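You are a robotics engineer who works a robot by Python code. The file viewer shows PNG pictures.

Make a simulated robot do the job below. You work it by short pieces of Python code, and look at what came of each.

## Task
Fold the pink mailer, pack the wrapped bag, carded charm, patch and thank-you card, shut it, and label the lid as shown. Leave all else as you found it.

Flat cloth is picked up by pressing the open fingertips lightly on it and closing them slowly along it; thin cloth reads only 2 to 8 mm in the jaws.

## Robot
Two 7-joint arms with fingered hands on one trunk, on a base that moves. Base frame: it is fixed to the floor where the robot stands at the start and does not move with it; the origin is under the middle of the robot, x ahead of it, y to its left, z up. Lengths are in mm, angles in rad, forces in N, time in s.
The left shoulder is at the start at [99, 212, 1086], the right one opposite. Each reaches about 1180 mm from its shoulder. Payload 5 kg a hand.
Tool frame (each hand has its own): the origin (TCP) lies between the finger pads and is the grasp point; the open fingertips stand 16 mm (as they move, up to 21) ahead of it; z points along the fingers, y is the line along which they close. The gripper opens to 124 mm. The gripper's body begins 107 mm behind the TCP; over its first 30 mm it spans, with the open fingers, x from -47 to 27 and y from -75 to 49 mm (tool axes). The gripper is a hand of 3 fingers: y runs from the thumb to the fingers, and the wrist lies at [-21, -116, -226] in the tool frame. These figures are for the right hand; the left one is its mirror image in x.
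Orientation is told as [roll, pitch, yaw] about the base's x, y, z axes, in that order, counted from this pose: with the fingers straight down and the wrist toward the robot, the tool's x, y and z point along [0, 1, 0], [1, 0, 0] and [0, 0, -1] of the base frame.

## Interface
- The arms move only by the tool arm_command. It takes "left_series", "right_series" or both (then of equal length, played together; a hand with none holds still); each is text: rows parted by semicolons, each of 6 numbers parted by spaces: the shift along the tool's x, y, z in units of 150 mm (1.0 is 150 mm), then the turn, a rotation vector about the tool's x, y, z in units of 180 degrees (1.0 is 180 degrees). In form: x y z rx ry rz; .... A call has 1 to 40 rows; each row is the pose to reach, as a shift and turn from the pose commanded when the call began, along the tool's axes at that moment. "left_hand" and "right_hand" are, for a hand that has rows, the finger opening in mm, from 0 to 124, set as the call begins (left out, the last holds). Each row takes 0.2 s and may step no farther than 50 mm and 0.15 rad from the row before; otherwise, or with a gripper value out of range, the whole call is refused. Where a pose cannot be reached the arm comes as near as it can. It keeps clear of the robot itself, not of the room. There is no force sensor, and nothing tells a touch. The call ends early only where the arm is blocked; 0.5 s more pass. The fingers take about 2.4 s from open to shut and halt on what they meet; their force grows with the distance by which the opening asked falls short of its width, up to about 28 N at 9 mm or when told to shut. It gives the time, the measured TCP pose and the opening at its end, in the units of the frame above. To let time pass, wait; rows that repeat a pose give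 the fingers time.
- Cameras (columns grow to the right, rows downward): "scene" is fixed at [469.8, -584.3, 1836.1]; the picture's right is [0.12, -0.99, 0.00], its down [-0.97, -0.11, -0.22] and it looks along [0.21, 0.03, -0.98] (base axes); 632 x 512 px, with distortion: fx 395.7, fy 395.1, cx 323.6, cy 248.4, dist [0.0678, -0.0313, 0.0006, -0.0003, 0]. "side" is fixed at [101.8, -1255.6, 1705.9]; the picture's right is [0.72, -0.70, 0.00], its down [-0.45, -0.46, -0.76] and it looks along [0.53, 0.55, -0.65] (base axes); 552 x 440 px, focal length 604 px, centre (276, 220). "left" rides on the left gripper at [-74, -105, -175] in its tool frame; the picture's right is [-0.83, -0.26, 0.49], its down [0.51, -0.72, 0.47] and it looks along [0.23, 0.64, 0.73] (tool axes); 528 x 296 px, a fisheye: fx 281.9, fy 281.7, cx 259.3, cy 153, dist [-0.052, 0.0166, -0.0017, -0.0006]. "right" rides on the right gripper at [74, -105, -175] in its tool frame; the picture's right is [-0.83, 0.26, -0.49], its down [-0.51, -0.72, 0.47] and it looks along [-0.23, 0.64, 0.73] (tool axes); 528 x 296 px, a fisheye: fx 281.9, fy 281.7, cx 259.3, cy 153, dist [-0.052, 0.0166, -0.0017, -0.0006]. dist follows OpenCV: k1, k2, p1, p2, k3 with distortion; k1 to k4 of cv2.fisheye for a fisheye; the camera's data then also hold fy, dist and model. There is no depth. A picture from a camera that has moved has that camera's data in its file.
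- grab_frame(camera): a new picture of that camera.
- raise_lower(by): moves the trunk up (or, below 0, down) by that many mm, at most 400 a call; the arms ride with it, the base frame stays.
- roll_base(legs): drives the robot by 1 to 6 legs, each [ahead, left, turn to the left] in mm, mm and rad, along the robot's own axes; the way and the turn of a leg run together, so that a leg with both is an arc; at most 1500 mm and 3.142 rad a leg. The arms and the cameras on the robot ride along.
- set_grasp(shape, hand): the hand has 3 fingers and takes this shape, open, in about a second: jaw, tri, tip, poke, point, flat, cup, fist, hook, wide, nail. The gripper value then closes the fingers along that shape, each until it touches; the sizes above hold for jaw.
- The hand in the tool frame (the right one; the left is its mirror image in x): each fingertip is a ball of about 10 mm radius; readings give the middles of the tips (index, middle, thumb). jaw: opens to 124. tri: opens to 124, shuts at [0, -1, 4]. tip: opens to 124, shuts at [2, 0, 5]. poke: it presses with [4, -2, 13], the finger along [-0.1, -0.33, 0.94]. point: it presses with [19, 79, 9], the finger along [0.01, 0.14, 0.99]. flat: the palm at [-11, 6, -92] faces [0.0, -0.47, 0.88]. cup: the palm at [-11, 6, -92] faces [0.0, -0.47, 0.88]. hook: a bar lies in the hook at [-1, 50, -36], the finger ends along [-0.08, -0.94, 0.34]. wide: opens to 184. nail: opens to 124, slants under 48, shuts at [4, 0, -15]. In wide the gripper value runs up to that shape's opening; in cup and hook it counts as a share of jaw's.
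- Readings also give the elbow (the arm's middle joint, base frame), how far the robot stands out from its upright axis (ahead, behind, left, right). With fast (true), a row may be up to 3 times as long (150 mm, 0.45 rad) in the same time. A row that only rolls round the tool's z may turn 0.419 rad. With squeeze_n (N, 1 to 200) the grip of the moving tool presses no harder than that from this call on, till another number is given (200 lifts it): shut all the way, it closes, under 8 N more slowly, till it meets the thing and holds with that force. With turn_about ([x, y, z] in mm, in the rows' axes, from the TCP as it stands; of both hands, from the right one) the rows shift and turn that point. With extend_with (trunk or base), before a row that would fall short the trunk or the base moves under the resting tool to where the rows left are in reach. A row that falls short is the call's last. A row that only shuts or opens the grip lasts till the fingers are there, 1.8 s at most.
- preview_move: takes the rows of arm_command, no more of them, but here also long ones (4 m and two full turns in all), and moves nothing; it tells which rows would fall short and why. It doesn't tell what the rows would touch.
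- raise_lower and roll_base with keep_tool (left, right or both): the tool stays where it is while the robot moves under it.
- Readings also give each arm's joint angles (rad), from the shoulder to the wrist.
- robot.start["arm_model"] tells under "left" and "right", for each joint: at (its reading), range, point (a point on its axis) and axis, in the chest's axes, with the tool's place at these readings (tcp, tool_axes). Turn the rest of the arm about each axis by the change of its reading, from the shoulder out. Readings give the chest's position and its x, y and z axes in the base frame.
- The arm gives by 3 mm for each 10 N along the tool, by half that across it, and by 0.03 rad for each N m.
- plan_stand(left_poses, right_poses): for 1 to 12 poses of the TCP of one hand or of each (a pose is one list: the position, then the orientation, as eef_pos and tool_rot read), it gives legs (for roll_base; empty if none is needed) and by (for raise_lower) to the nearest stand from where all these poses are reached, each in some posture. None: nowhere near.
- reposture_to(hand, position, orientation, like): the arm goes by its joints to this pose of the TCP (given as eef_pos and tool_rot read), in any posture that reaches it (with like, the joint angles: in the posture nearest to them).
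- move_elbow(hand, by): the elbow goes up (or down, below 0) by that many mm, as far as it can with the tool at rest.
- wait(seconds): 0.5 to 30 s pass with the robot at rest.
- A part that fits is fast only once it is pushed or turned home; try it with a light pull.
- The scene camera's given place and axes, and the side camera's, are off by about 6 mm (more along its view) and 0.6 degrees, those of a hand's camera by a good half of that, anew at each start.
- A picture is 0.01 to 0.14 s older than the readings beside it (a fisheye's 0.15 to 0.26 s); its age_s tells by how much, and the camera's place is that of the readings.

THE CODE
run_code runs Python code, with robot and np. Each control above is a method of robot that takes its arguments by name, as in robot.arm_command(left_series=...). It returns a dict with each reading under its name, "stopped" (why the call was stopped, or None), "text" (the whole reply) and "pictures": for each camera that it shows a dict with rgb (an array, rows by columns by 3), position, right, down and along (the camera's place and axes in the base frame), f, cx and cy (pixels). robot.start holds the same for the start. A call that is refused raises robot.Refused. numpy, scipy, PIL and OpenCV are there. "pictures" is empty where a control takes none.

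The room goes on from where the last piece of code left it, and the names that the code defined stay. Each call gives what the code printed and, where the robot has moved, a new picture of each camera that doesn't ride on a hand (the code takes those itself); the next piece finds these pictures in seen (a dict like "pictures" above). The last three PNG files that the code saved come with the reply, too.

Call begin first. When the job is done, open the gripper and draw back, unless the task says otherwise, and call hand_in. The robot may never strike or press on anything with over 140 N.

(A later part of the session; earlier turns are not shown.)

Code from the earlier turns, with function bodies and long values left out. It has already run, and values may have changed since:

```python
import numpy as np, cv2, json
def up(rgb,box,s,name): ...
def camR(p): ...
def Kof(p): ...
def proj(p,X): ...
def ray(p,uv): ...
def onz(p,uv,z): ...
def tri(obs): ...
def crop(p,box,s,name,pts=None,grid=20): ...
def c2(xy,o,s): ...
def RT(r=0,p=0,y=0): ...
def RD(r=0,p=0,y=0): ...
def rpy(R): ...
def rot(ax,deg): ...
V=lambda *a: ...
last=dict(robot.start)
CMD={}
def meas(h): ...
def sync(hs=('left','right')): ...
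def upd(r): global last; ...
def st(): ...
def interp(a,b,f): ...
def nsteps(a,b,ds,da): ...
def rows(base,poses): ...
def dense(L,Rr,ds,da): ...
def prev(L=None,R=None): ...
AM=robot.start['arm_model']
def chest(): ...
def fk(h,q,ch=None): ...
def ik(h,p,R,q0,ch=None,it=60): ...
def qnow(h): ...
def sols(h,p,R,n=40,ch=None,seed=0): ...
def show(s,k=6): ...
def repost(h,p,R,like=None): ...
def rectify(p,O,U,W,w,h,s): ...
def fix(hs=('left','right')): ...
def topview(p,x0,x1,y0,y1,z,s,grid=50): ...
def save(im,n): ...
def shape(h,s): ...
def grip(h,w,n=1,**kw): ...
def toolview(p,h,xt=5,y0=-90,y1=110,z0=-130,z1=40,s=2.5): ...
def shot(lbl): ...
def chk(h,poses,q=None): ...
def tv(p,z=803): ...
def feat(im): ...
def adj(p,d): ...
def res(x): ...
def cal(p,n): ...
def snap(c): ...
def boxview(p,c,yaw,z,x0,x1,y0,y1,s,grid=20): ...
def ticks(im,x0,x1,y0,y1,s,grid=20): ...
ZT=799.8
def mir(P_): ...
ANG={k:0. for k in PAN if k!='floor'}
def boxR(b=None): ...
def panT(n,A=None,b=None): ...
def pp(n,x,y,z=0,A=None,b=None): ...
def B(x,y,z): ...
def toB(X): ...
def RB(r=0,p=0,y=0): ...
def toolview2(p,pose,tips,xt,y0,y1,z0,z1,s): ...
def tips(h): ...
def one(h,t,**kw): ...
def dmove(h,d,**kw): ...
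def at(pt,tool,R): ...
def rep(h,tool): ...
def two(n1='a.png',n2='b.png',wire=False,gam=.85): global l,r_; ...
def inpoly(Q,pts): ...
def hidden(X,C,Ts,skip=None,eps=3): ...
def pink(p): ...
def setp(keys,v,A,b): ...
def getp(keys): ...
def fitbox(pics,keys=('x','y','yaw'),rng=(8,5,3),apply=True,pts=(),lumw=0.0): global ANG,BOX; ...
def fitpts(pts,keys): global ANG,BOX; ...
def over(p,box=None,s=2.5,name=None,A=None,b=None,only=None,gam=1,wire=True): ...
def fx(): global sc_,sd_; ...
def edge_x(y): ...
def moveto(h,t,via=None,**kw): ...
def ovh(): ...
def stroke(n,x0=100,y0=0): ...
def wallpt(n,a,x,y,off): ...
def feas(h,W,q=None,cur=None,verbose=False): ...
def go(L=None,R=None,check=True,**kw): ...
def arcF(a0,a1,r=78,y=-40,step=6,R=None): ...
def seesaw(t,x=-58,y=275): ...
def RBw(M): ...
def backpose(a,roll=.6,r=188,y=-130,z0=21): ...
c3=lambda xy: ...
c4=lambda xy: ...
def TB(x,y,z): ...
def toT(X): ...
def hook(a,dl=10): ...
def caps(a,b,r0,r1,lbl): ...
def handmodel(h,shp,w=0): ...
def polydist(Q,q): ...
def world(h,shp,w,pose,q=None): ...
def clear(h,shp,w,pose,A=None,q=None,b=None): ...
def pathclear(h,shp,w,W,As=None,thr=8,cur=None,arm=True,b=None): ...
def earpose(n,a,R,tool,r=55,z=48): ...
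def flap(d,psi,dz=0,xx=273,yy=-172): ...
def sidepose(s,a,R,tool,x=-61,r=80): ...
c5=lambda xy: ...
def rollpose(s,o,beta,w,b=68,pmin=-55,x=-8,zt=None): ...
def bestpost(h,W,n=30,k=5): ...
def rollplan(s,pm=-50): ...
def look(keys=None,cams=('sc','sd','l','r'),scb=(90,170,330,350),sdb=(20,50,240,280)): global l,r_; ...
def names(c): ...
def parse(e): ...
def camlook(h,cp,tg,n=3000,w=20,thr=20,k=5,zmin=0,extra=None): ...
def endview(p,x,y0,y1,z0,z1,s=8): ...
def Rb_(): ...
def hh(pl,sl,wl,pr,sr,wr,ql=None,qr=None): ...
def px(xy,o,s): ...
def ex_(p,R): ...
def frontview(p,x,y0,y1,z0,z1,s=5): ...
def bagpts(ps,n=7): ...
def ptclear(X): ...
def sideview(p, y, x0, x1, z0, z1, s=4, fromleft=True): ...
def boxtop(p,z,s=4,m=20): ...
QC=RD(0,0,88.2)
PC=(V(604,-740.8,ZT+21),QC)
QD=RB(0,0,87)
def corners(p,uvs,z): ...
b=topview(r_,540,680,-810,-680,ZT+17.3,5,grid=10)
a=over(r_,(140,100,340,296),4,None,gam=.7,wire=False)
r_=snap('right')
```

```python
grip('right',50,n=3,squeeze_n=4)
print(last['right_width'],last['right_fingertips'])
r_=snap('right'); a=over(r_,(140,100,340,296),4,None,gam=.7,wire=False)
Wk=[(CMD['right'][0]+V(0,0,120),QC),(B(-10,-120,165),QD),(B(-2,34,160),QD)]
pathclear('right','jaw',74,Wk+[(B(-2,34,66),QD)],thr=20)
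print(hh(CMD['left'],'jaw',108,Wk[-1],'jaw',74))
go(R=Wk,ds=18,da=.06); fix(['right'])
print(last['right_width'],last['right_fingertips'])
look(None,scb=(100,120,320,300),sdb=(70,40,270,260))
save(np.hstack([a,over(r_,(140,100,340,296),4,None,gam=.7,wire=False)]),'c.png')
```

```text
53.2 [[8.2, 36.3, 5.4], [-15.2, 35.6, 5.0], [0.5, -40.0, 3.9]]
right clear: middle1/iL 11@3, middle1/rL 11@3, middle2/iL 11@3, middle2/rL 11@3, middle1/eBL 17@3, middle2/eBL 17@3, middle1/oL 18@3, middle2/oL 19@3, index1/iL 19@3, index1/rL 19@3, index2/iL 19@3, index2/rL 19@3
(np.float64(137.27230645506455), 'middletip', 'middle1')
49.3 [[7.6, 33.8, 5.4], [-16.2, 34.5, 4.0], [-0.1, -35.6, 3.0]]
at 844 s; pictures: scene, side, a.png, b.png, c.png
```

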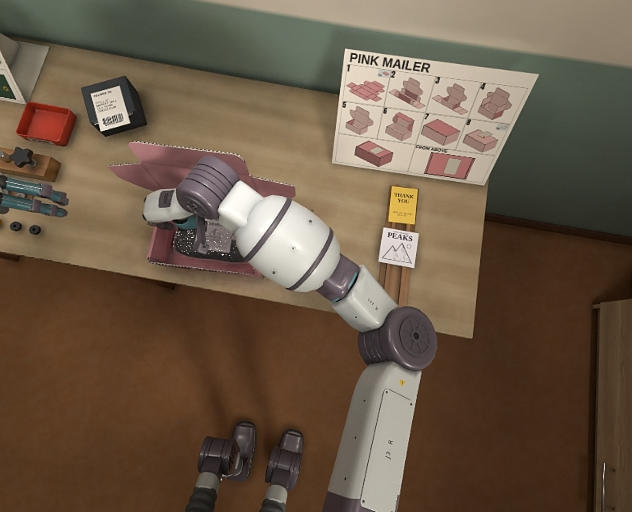

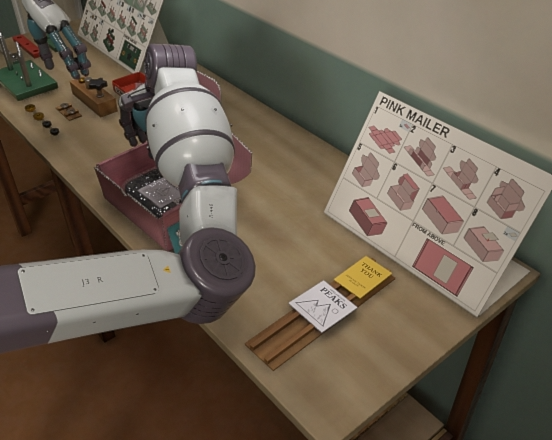

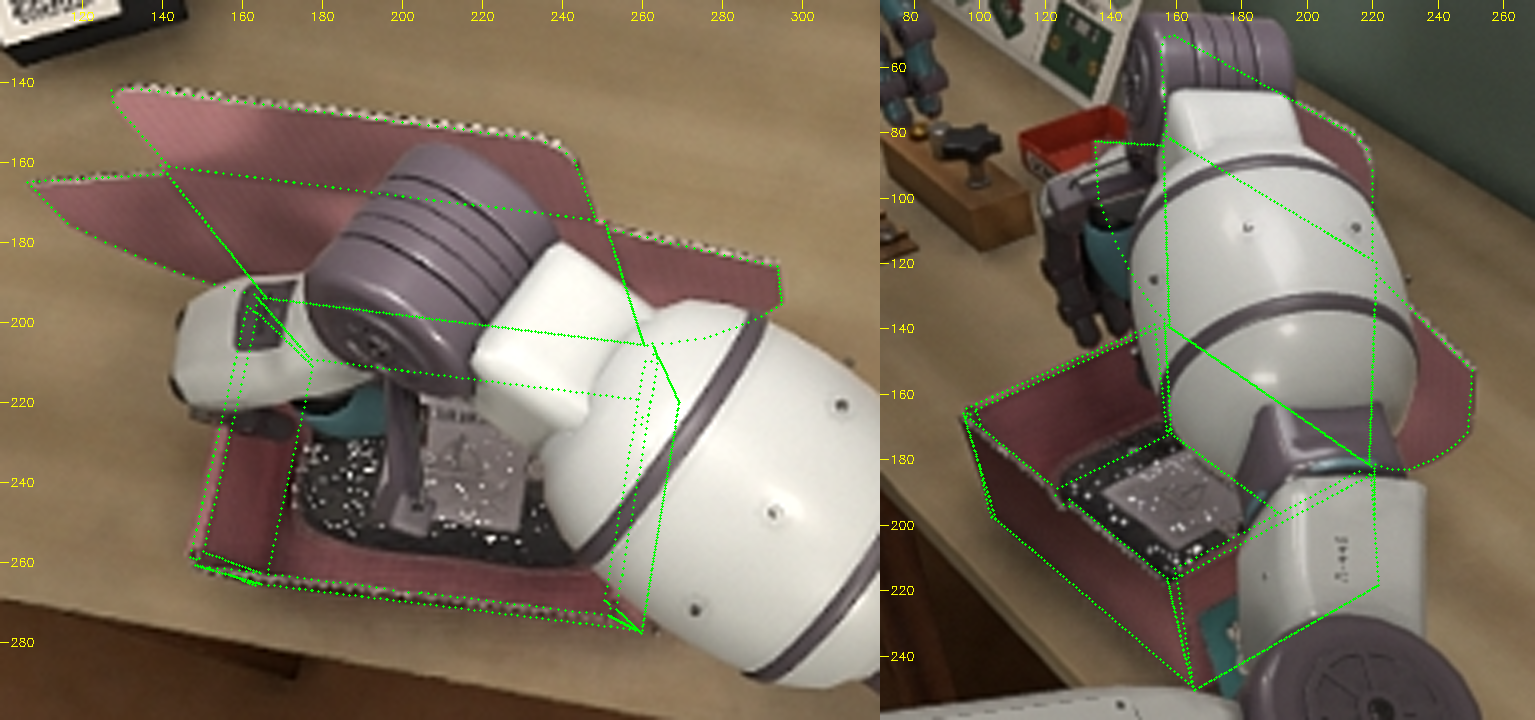

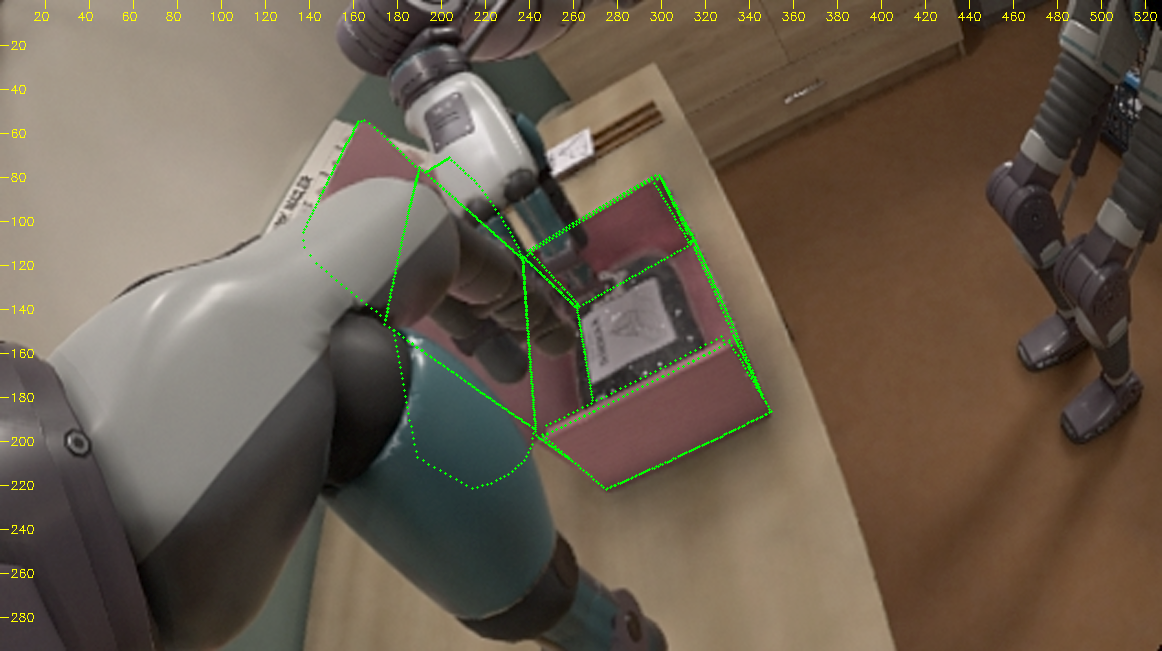

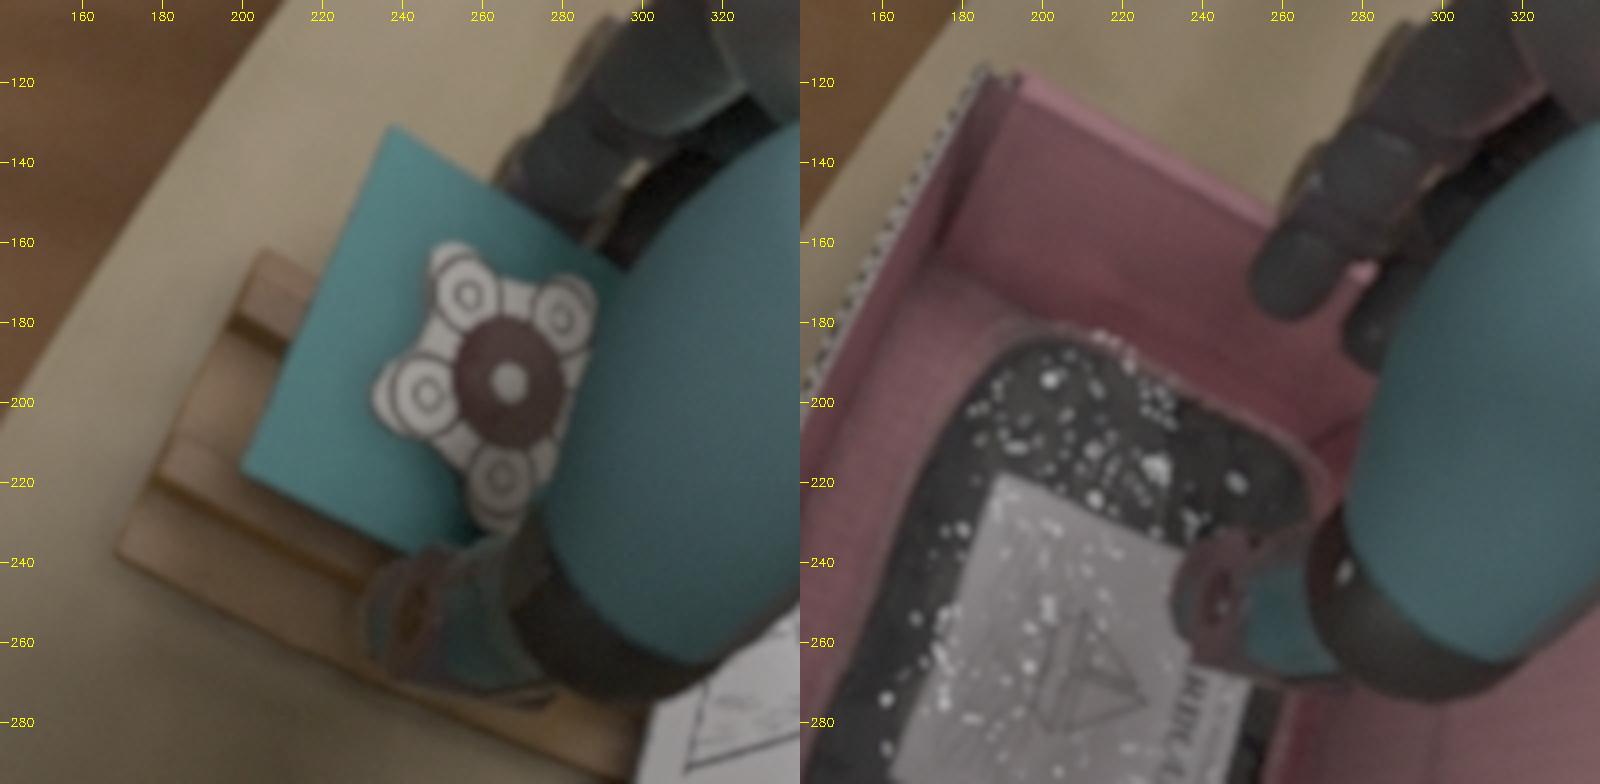

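```python
Wk=[(B(-60,-60,200),QD),(B(-100,-330,170),RB(0,0,75))]
print(feas('right',Wk,verbose=True))
go(R=Wk,rh=60)
look(None,scb=(140,150,360,330),sdb=(90,120,290,300))
```

```text
right ok margin 0.46 lowest elbow 1045 [1.49, 1.0, -0.84, 2.05, 1.66, -1.3, -0.45]
True
at 847 s; pictures: scene, side, a.png, b.png, c.png
```

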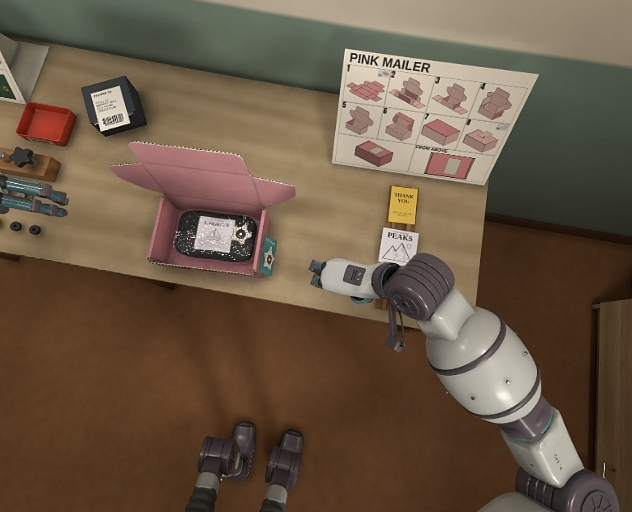

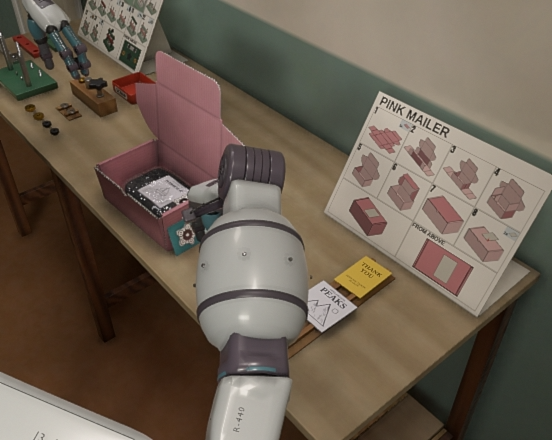

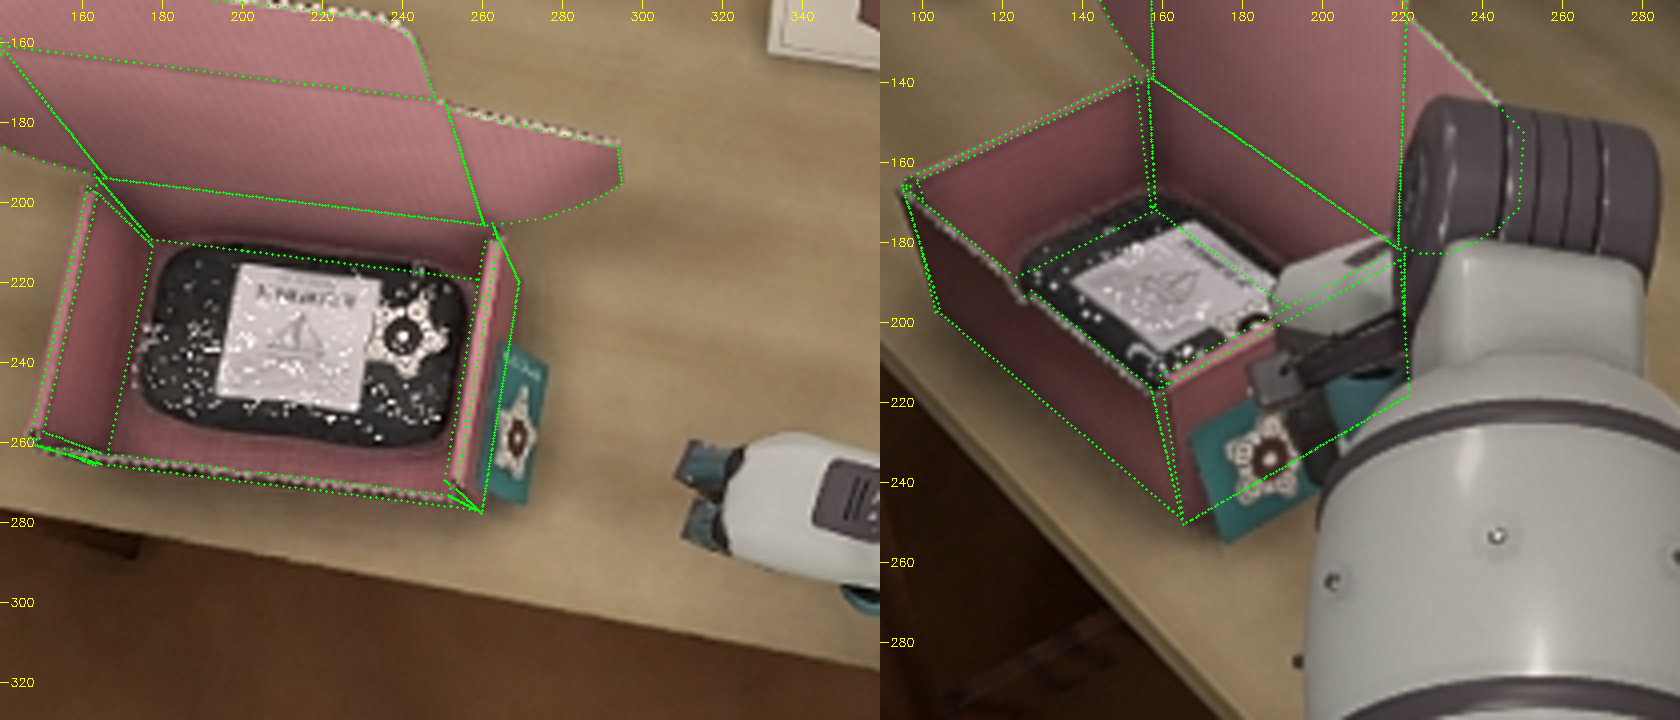

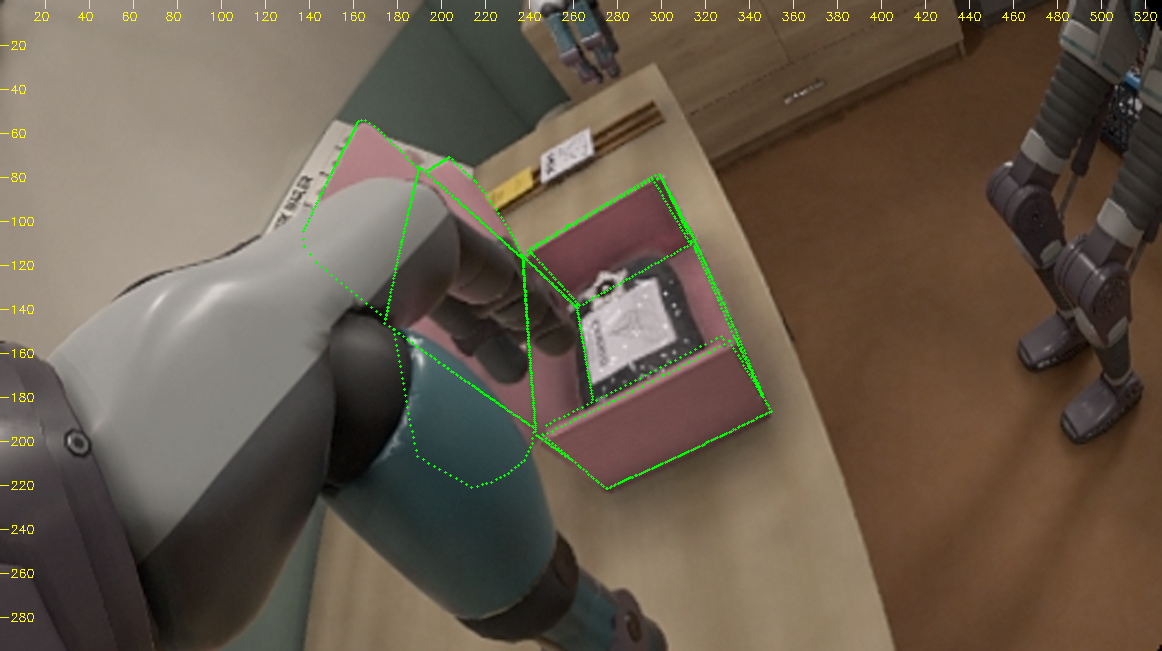

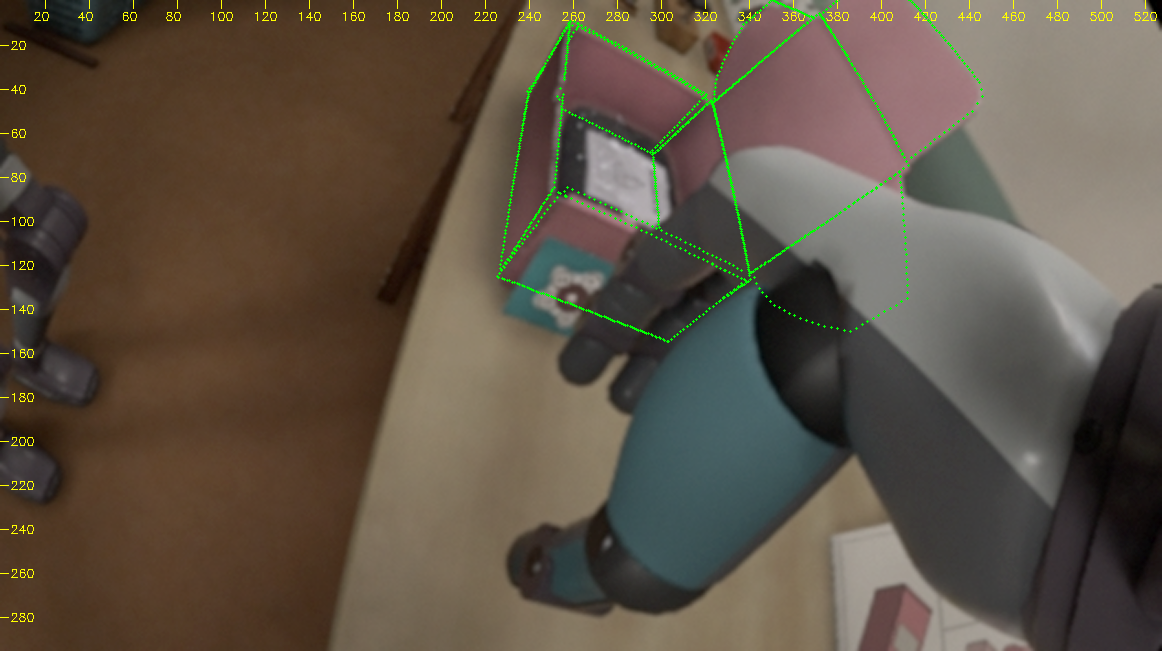

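```python
for nm,obs in dict(tf=[(sc_,px((491,497),(140,150),4)),(sd_,px((310,433),(90,120),4)),(r_,px((545,238),(0,0),2.2))],bf=[(sc_,px((527,505),(140,150),4)),(sd_,px((346,543),(90,120),4)),(r_,px((503,314),(0,0),2.2))]).items():
    X,e=tri(obs); print(nm,toB(X),e)
print(toB(onz(sc_,px((549,365),(140,150),4),ZT)),toB(onz(sc_,px((527,505),(140,150),4),ZT)),toB(onz(sc_,px((507,343),(140,150),4),ZT+62)))
print('table edge in box x',toB(V(edge_x(-420),-420,ZT)))
def cardR(slope,pit):
    # tool z along box +x (dipped by pit within the card's plane), tool y = the card's face normal
    s=np.radians(slope); n=V(0,-np.sin(s),np.cos(s)); u=V(0,np.cos(s),np.sin(s)); a=np.radians(pit)
    z=V(1,0,0)*np.cos(a)-u*np.sin(a); R=np.c_[np.cross(n,z),n,z]; return Rb_()@R
for pit in (0,20,35):
    R=cardR(63,pit); print(pit,np.round(np.degrees(rpy(R))))
    W_=[(B(-150,-143,60),R),(B(-98,-143,36),R)]
    bestpost('right',W_,k=2); print({str(k[0])+'/'+k[1]:round(v) for k,v in clear('right','jaw',24,W_[1],ANG,None,None).items() if v<15})
```

```text
tf [ -76.9 -144.    75.3] [1.1, 1.2, 1.7]
bf [ -70.1 -154.8   -0.2] [0.2, 1.7, 1.7]
[  25.2 -154.8    0. ] [ -70.  -154.8    0. ] [  21.8 -135.7   62. ]
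table edge in box x [-130.2 -142.3    0. ]
0 [ 90. -27. -91.]
0.44 724 [0.34, 0.06, -0.79, 1.96, 1.25, 1.27, -0.53] [0.42, 0.03, -0.75, 1.84, 1.29, 1.25, -0.48]
0.35 724 [0.37, 0.09, -0.83, 1.96, -1.86, -1.31, 2.59] [0.45, 0.06, -0.78, 1.84, -1.82, -1.3, 2.65]
{'thumbtip/F': 4, 'thumbtip/eFR': 4, 'thumbtip/oR': 4, 'thumbtip/iR': 11, 'thumb2/table': 6, 'thumbtip/table': 10}
20 [ 70. -27. -91.]
0.35 726 [0.38, -0.03, -0.83, 2.03, 1.45, 1.45, -0.96] [0.45, -0.05, -0.78, 1.91, 1.5, 1.42, -0.9]
0.33 725 [0.54, 0.1, -0.99, 2.03, 1.57, 1.67, -0.97] [0.6, 0.08, -0.94, 1.91, 1.64, 1.64, -0.9]
{'thumbtip/F': 4, 'thumbtip/eFR': 4, 'thumbtip/oR': 4, 'thumbtip/iR': 11, 'thumb2/table': 13, 'thumbtip/table': 14}
35 [ 55. -27. -91.]
0.30 728 [0.49, -0.07, -0.88, 2.04, 1.57, 1.7, -1.23] [0.56, -0.09, -0.82, 1.92, 1.64, 1.67, -1.17]
0.30 727 [0.49, -0.07, -0.88, 2.03, -1.57, -1.71, 1.91] [0.56, -0.08, -0.82, 1.92, -1.5, -1.67, 1.97]
{'thumbtip/F': 5, 'thumbtip/eFR': 5, 'thumbtip/oR': 5, 'thumbtip/iR': 12, 'thumbtip/table': 14}
at 847 s; pictures: none, as the robot has not moved
```

```python
def cardR(slope,pit,flip=False):
    s=np.radians(slope); n=V(0,-np.sin(s),np.cos(s)); u=V(0,np.cos(s),np.sin(s)); a=np.radians(pit)
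    z=V(1,0,0)*np.cos(a)-u*np.sin(a); n=-n if flip else n; R=np.c_[np.cross(n,z),n,z]; return Rb_()@R
for h in('left','right'):
  for fl in(False,True):
    for pit in (20,45):
        R=cardR(68,pit,fl); print('---',h,fl,pit,np.round(np.degrees(rpy(R))))
        W_=[(B(-98,-141,36)-R[:,2]*60,R),(B(-98,-141,36),R)]
        o=bestpost(h,W_,k=0); o=[x_ for x_ in o if x_[0]>.2]; o.sort(key=lambda x_:-x_[1])
        for x_ in o[:2]: print('%.2f'%x_[0],round(x_[1]),np.round(x_[3],2).tolist())
        if o: print({str(k[0])+'/'+k[1]:round(v) for k,v in clear(h,'jaw',24,W_[1],ANG,o[0][3],None).items() if v<12})
print(qnow('left'),qnow('right'))
```

```text
--- left False 20 [ 70. -22. -91.]
--- left False 45 [ 45. -22. -91.]
--- left True 20 [-70.  22.  89.]
0.26 725 [0.51, -0.02, -0.73, 2.13, 2.1, 1.63, -0.49]
{'indextip/F': 0, 'middletip/F': 10, 'indextip/eFR': 1, 'middletip/eFR': 10, 'indextip/oR': 3, 'middletip/oR': 9, 'indextip/iR': 7, 'middle2/table': 2, 'middletip/table': 2, 'middle1/table': 4}
--- left True 45 [-45.  22.  89.]
--- right False 20 [ 70. -22. -91.]
0.27 732 [0.39, -0.13, -0.71, 1.93, -1.65, -1.34, 2.27]
0.32 728 [0.43, -0.09, -0.75, 1.93, -1.61, -1.4, 2.27]
{'thumbtip/F': 4, 'thumbtip/eFR': 4, 'thumbtip/oR': 5, 'thumbtip/iR': 11}
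--- right False 45 [ 45. -22. -91.]
--- right True 20 [-70.  22.  89.]
--- right True 45 [-45.  22.  89.]
[ 1.9  1.3 -1.2  1.5  2.3 -1.5 -1.2] [ 1.5  1.  -0.8  2.   1.7 -1.3 -0.5]
at 847 s; pictures: none, as the robot has not moved
```

```python
def shiftW(W,d): return [(p-V(d[0],d[1],0),R) for p,R in W]
R_=cardR(68,20)
Wt=[(B(-170,-141,60),R_),(B(-98,-141,36),R_),(B(-130,-170,120),R_),(B(-130,-60,190),RB(0,-60,0)),(B(-45,40,120),RB(0,-50,0))]
for d in [(0,0),(0,150),(-100,150),(-100,250),(-200,200),(-200,300)]:
    o=bestpost('right',shiftW(Wt,d),k=0,n=20); o.sort(key=lambda x_:-min(x_[0],.4)-x_[1]/2000)
    print(d,[('%.2f'%x_[0],round(x_[1]),np.round(x_[2],1).tolist(),np.round(x_[3],1).tolist()) for x_ in o[:2]])
print(AM['right']['range'])
```

```text
(0, 0) [('0.15', 728, [0.3, -0.1, -0.8, 2.1, -1.7, -1.4, 2.2], [0.7, -0.1, -0.9, 2.0, -1.0, -1.1, 0.8]), ('0.15', 727, [0.3, -0.0, -0.9, 2.1, 1.5, 1.5, -0.9], [0.7, -0.1, -0.9, 2.0, 2.2, 1.1, -2.3])]
(0, 150) []
(-100, 150) [('0.17', 785, [0.8, 0.5, -1.0, 2.1, -1.1, -1.8, 2.4], [1.3, 0.5, -1.2, 2.0, -0.5, -1.3, 1.3]), ('0.17', 743, [0.6, 0.3, -0.8, 2.1, 1.9, 1.6, -0.9], [1.1, 0.4, -1.0, 2.0, 2.5, 1.2, -2.0])]
(-100, 250) [('0.13', 774, [0.6, 0.5, -0.7, 2.2, 2.1, 1.5, -0.8], [1.1, 0.6, -1.0, 2.1, 2.6, 1.1, -1.9]), ('0.13', 732, [0.3, -0.2, -0.1, 2.2, 1.8, 0.8, -1.1], [0.8, 0.3, -0.6, 2.1, 2.6, 0.9, -2.3])]
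(-200, 200) [('0.37', 759, [0.7, 0.3, -0.7, 1.9, -1.1, -1.5, 2.3], [1.2, 0.4, -1.0, 1.8, -0.5, -1.1, 1.2]), ('0.33', 727, [0.5, -0.1, -0.3, 1.9, -1.3, -1.0, 2.1], [1.0, 0.3, -0.7, 1.8, -0.5, -0.9, 0.9])]
(-200, 300) [('0.36', 725, [0.5, -0.0, -0.1, 2.0, -1.2, -0.9, 2.0], [1.0, 0.5, -0.6, 1.9, -0.4, -0.9, 1.0]), ('0.22', 929, [1.2, 0.8, -1.3, 2.0, -0.6, -1.8, 2.7], [1.7, 0.7, -1.5, 1.9, -0.4, -1.1, 1.7])]
[[-1.15192, 2.96706], [-0.40143, 2.56563], [-2.56563, 2.56563], [0.03491, 2.51327], [-2.86234, 2.86234], [-2.00713, 2.00713], [-3.00197, 3.00197]]
at 847 s; pictures: none, as the robot has not moved
```

```python
shape('right','point'); print(last['right_fingertips'])
TPt=np.array(last['right_fingertips'][0])
for ya,pi_ in((70,-22),(60,-25)):
    Q_=RB(0,pi_,ya)
    Wp=[at(B(30,-230,110),TPt,Q_),at(B(48,-165,50),TPt,Q_),at(B(47,-144,14),TPt,Q_),at(B(-7,-144,14),TPt,Q_)]
    feas('right',Wp,verbose=True); pathclear('right','point',0,Wp,thr=25)
```

```text
[[18.9, 81.3, -1.7], [-13.7, -9.6, -62.3], [23.5, 39.5, -33.2]]
right ok margin 0.53 lowest elbow 928 [1.17, 0.78, -0.86, 1.78, 1.61, -0.8, -0.76]
right clear: indextip/table 2@2, middle2/table 6@2, middletip/table 7@2, indextip/oR 7@3, indextip/floor 10@3, indextip/eBR 11@3, indextip/eFR 11@3, index2/oR 11@3, index2/table 14@2, indextip/iR 14@3, middle1/table 14@2, index2/eBR 15@3, index2/eFR 15@3, thumbtip/table 18@2, thumb2/table 19@2, index2/iR 19@3, index2/floor 21@3
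right ok margin 0.50 lowest elbow 922 [1.1, 0.83, -0.87, 1.89, 1.39, -0.61, -0.5]
right clear: middle2/table 2@2, indextip/table 2@2, middletip/table 2@2, indextip/oR 7@3, indextip/floor 10@3, indextip/eBR 11@3, indextip/eFR 11@3, middle1/table 11@2, index2/oR 11@3, index2/table 14@2, indextip/iR 14@3, thumb2/table 15@2, thumbtip/table 15@2, index2/eBR 15@3, index2/eFR 15@3, index2/iR 19@3, index2/floor 21@2
at 848 s; pictures: scene, side
```

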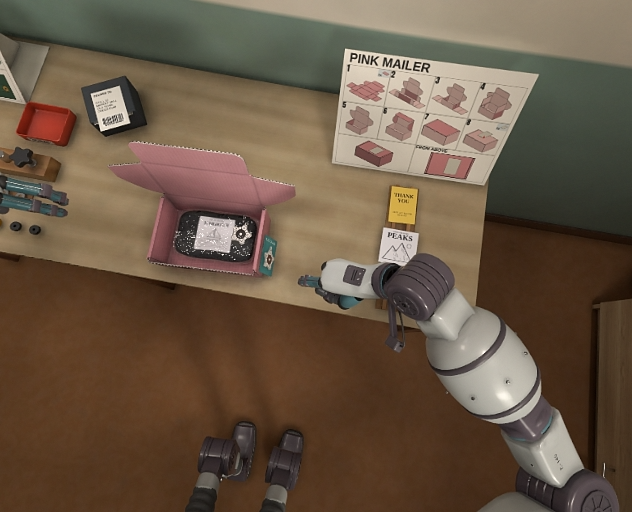

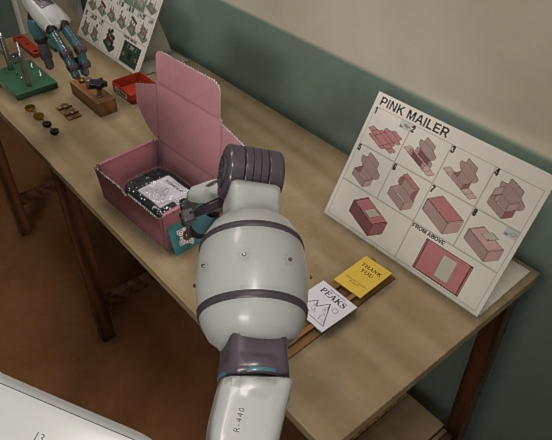

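```python
Q_=RB(0,-12,68)
Wp=[at(B(30,-230,110),TPt,Q_),at(B(48,-165,55),TPt,Q_),at(B(47,-144,17),TPt,Q_),at(B(-7,-144,17),TPt,Q_)]
feas('right',Wp,verbose=True); pathclear('right','point',0,Wp,thr=15)
go(R=Wp[:2]); fix(['right']); go(R=Wp[2],ds=12)
print(toB(tips('right')[0]),last['right_elbow'])
look(None,scb=(200,170,340,320),sdb=(130,150,290,300))
```

```text
right ok margin 0.53 lowest elbow 955 [1.28, 0.78, -0.93, 1.83, 1.42, -0.92, -0.5]
right clear: indextip/table 5@2, indextip/oR 7@3, index2/oR 9@3, indextip/eBR 11@3, indextip/eFR 11@3, indextip/floor 12@2, index2/eBR 13@3, index2/eFR 13@3, indextip/iR 15@3
[  47.  -147.2   17.6] [313.8, -915.2, 954.7]
at 854 s; pictures: scene, side, a.png, b.png, c.png
```

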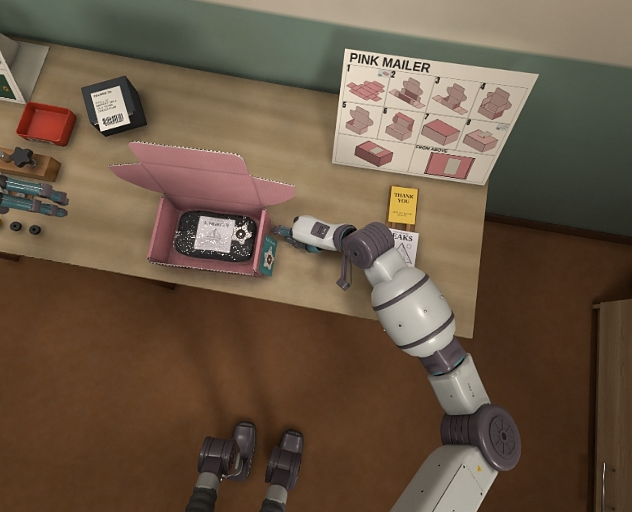

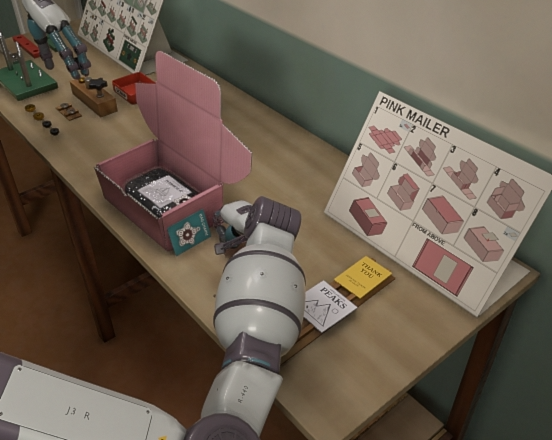

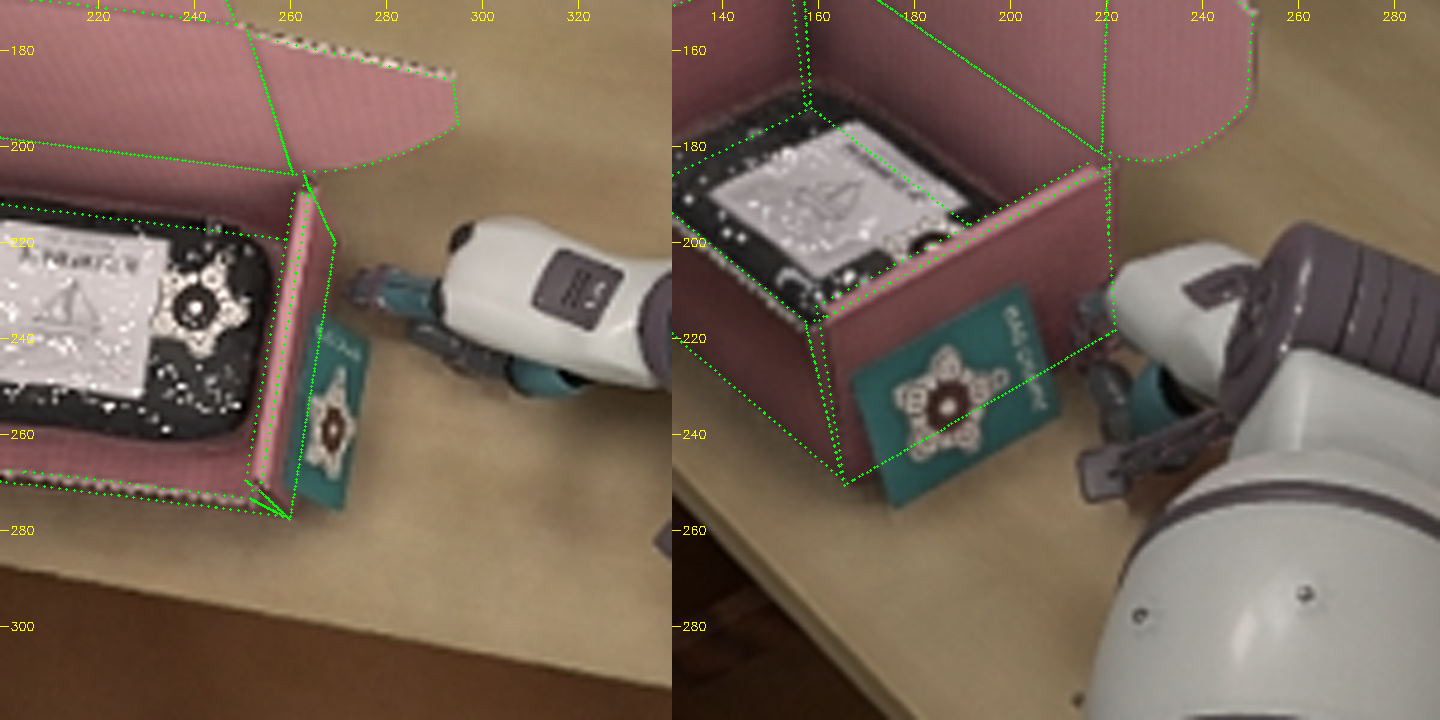

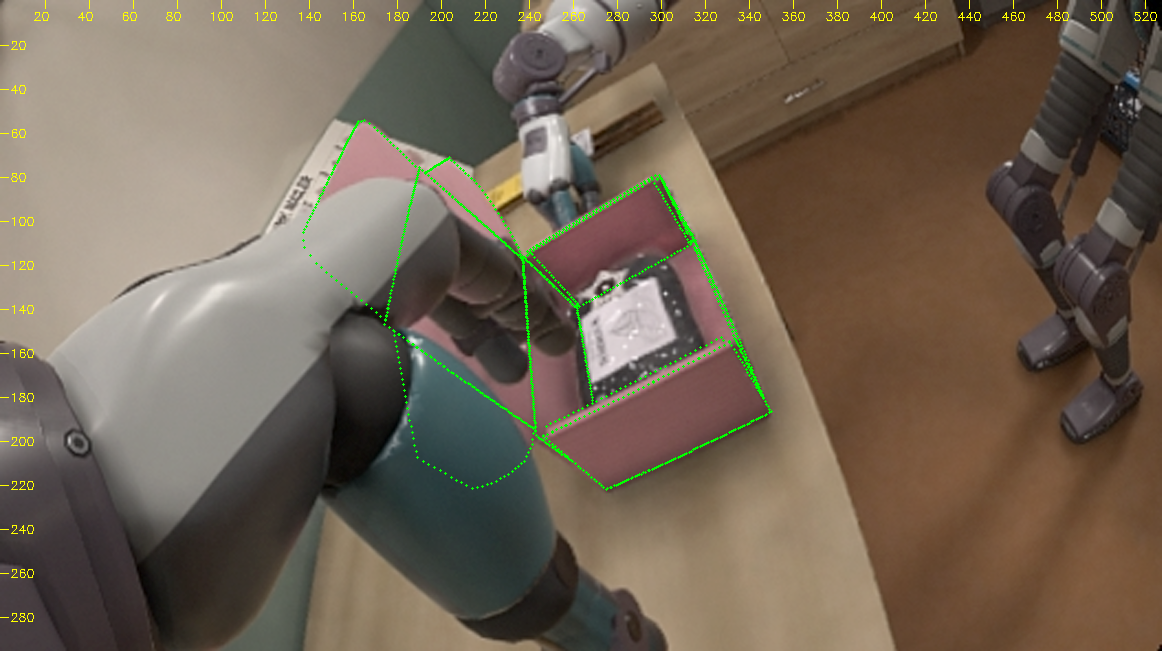

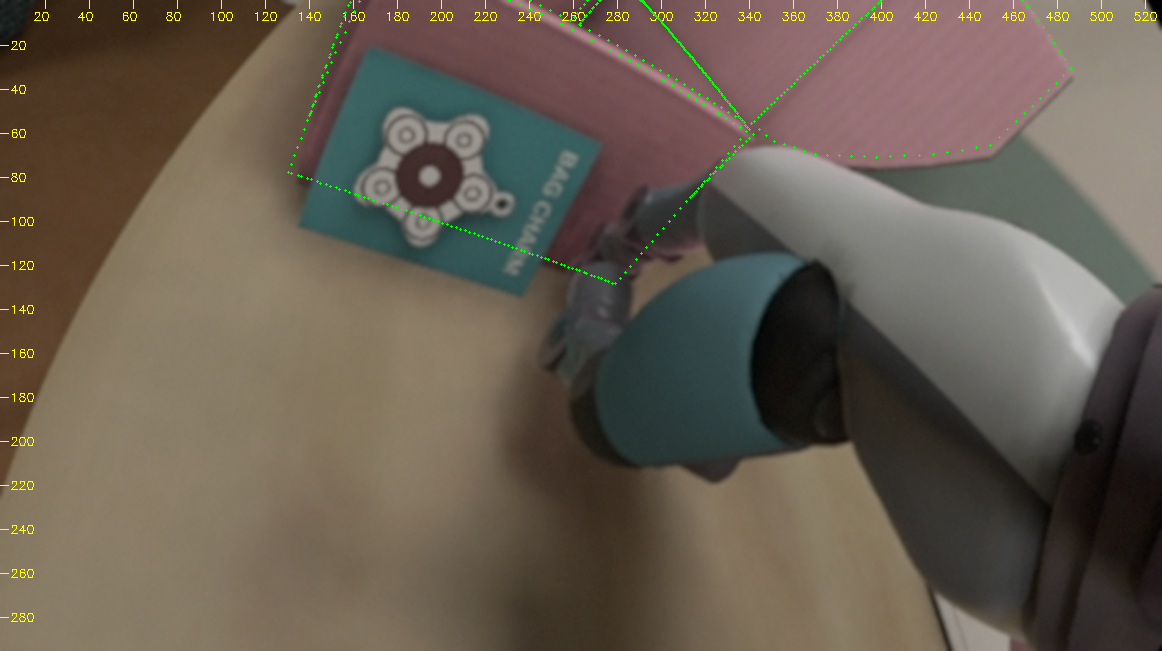

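```python
fix(['right'])
ims_=[]
for x_ in (26,10,-5):
    go(R=at(B(x_,-143,17),TPt,Q_),ds=5)
    print(toB(tips('right')[0])); fx(); ims_.append(np.vstack([crop(sc_,(240,215,300,305),6,None),crop(sd_,(150,195,210,275),6,None)]))
save(np.hstack(ims_),'a.png'); r_=snap('right'); over(r_,None,2.2,'b.png',gam=.8)
```

```text
[  23.6 -146.2   15.6]
[   8.2 -145.8   14.5]
[  -6.8 -145.4   14.2]
at 857 s; pictures: scene, side, a.png, b.png
```

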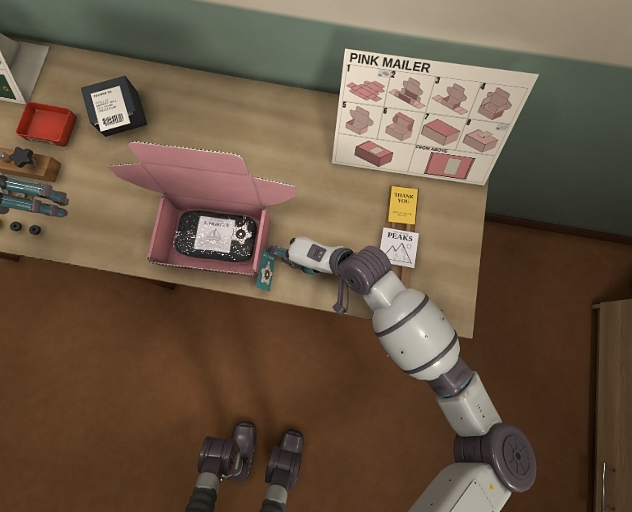

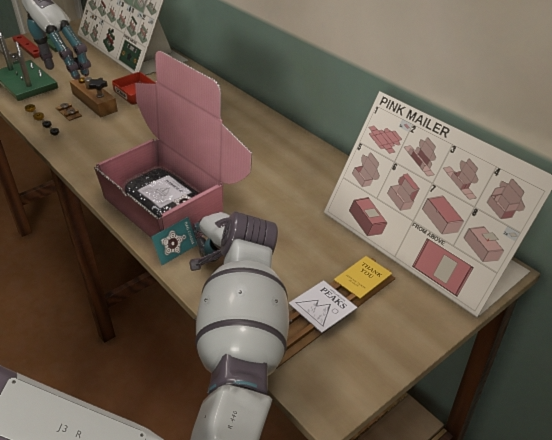

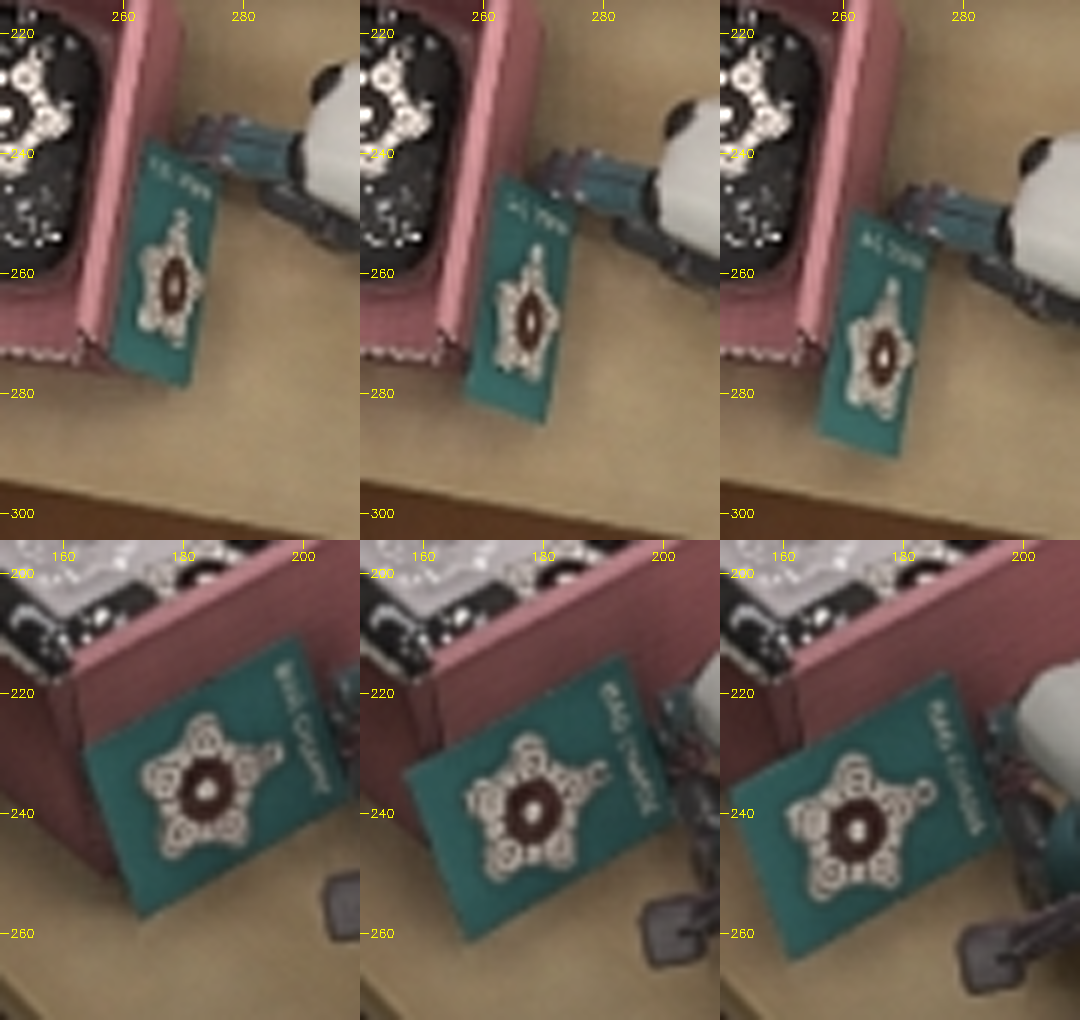

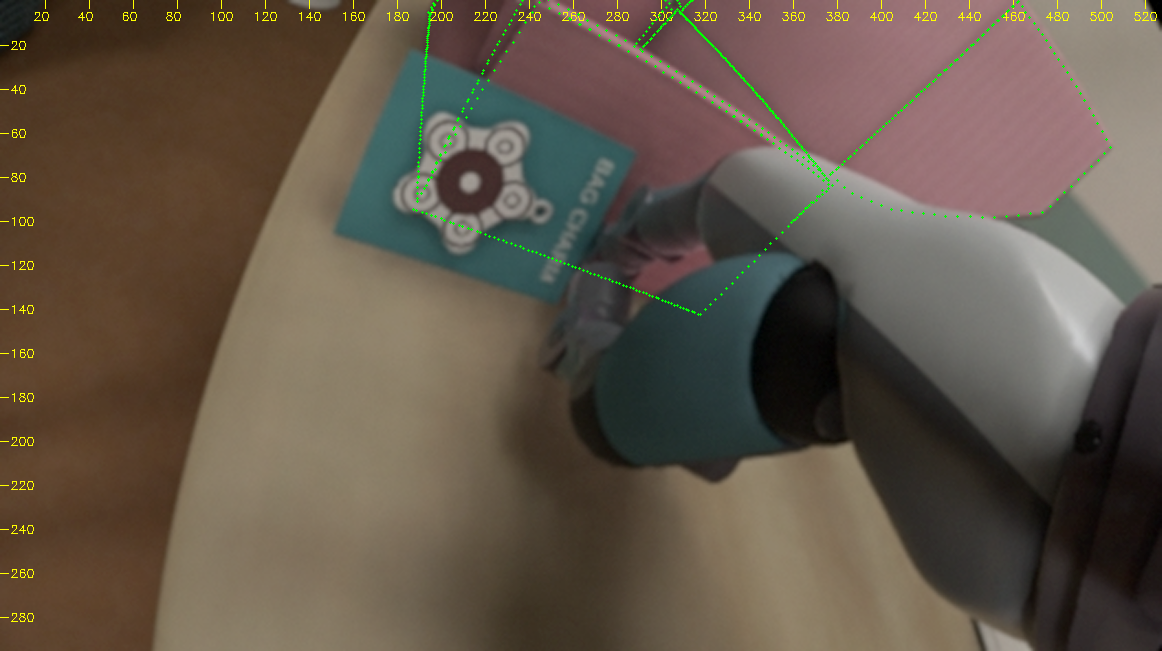

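```python
go(R=[at(B(8,-146,19),TPt,Q_),at(B(8,-200,70),TPt,Q_),at(B(-80,-300,170),TPt,Q_)])
fx()
bf=onz(sc_,px((898-720,458),(240,215),6),ZT); print('bf',toB(bf), toB(onz(sd_,px((793-720,963-540),(150,195),6),ZT)))
X,e=tri([(sc_,px((818-720,434),(240,215),6)),(sd_,px((728-720,795-540),(150,195),6))]); print('tf',toB(X),e)
X,e=tri([(sc_,px((852-720,212),(240,215),6)),(sd_,px((948-720,672-540),(150,195),6))]); print('tb',toB(X),e)
X,e=tri([(sc_,px((884-720,358),(240,215),6)),(sd_,px((857-720,831-540),(150,195),6))]); print('star',toB(X),e)
shape('right','jaw')
upd(robot.roll_base(legs=[[-210,190,0]])); sync(); st()
R_=cardR(68,15)
Wt=[(B(-200,-141,70),R_),(B(-98,-141,36),R_),(B(-130,-170,120),R_),(B(-130,-60,190),RB(0,-60,0)),(B(-45,40,120),RB(0,-50,0))]
o=bestpost('right',Wt,k=6,n=30); print(qnow('right'))
```

```text
bf [-109.7 -155.5    0. ] [-110.2 -156.3    0. ]
tf [-110.3 -131.1   63.2] [0.2, 0.2]
tb [ -16.6 -130.6   64. ] [0.8, 0.8]
star [ -72.  -148.    33.6] [0.1, 0.1]
left [ 458.1  223.1 1060.2] [  0.2 -10.  -85.5] w 107.8 jaw err [0. 0. 0.] 0.0
right [ 390.1 -456.2  949.1] [ -0.1 -12.1  67.6] w 115.2 jaw err [0. 0. 0.] 0.0
t 863.9 stopped None
0.35 799 [0.83, 0.53, -0.88, 2.03, -1.04, -1.64, 2.47] [1.38, 0.52, -1.17, 1.86, -0.46, -1.14, 1.37]
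0.35 722 [0.45, -0.02, -0.3, 2.03, -1.37, -0.98, 2.21] [1.03, 0.28, -0.7, 1.86, -0.53, -0.94, 0.94]
0.35 722 [0.45, -0.04, -0.29, 2.03, -1.38, -0.95, 2.21] [1.02, 0.27, -0.69, 1.86, -0.53, -0.93, 0.93]
0.22 753 [0.65, 0.36, -0.64, 2.03, 1.97, 1.42, -0.78] [1.23, 0.45, -0.98, 1.86, 2.64, 1.07, -1.93]
0.22 729 [0.42, -0.17, -0.2, 2.03, 1.7, 0.82, -0.96] [0.98, 0.22, -0.63, 1.86, 2.61, 0.9, -2.29]
0.19 794 [0.81, 0.51, -0.86, 2.03, 2.09, 1.62, -0.68] [1.36, 0.51, -1.15, 1.86, 2.68, 1.14, -1.78]
[ 1.3  1.2 -0.7  2.   1.8 -1.  -0.6]
at 864 s; pictures: scene, side
```

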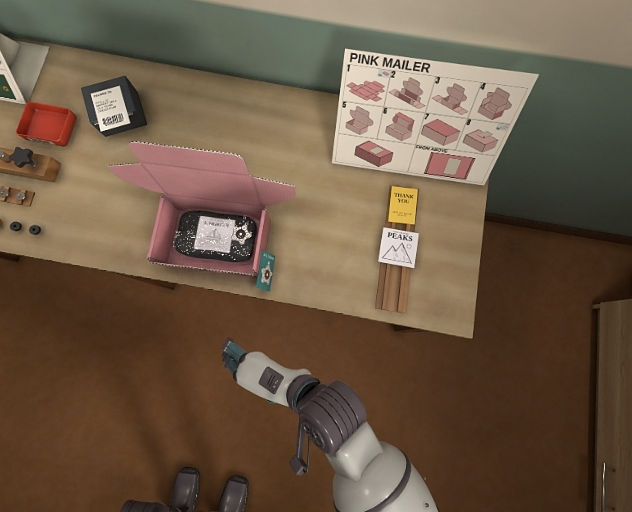

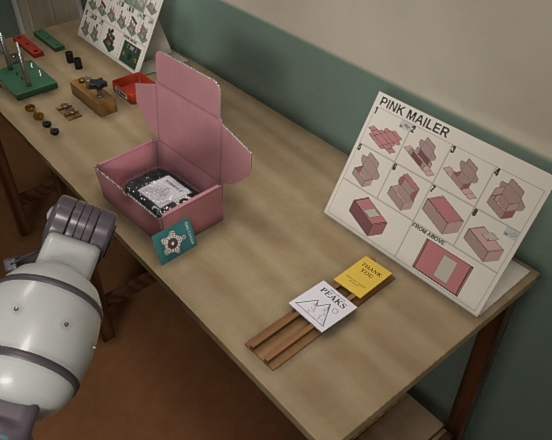

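```python
R_=cardR(68.4,12); TJ=V(0,0,4.5)
Pp=at(B(-94,-140.5,43),TJ,R_)
pre=(Pp[0]-R_[:,2]*130+V(0,0,40),R_)
go(R=(V(380,-450,990),RB(0,-25,30)),rh=26)
repost('right',pre[0],pre[1],like=[0.83,0.53,-0.88,2.03,-1.04,-1.64,2.47]); print(qnow('right'),last['right_elbow']); st()
sync(['right'])
W_=[(Pp[0]-R_[:,2]*40,R_),Pp]
feas('right',W_,verbose=True); pathclear('right','jaw',26,W_,thr=15)
go(R=W_[0]); fix(['right'])
print(np.round([toB(t) for t in tips('right')],1).tolist())
look(None,scb=(200,200,340,350),sdb=(80,170,240,320))
```

```text
Traceback (most recent call last):
  File "code148", line 5, in <module>
    repost('right',pre[0],pre[1],like=[0.83,0.53,-0.88,2.03,-1.04,-1.64,2.47]); print(qnow('right'),last['right_elbow']); st()
    ~~~~~~^^^^^^^^^^^^^^^^^^^^^^^^^^^^^^^^^^^^^^^^^^^^^^^^^^^^^^^^^^^^^^^^^^^^
  File "code7", line 6, in repost
    r=upd(robot.reposture_to(**a));
          ~~~~~~~~~~~~~~~~~~^^^^^
Refused: it found no way there; nothing moved
at 868 s; pictures: scene, side
```

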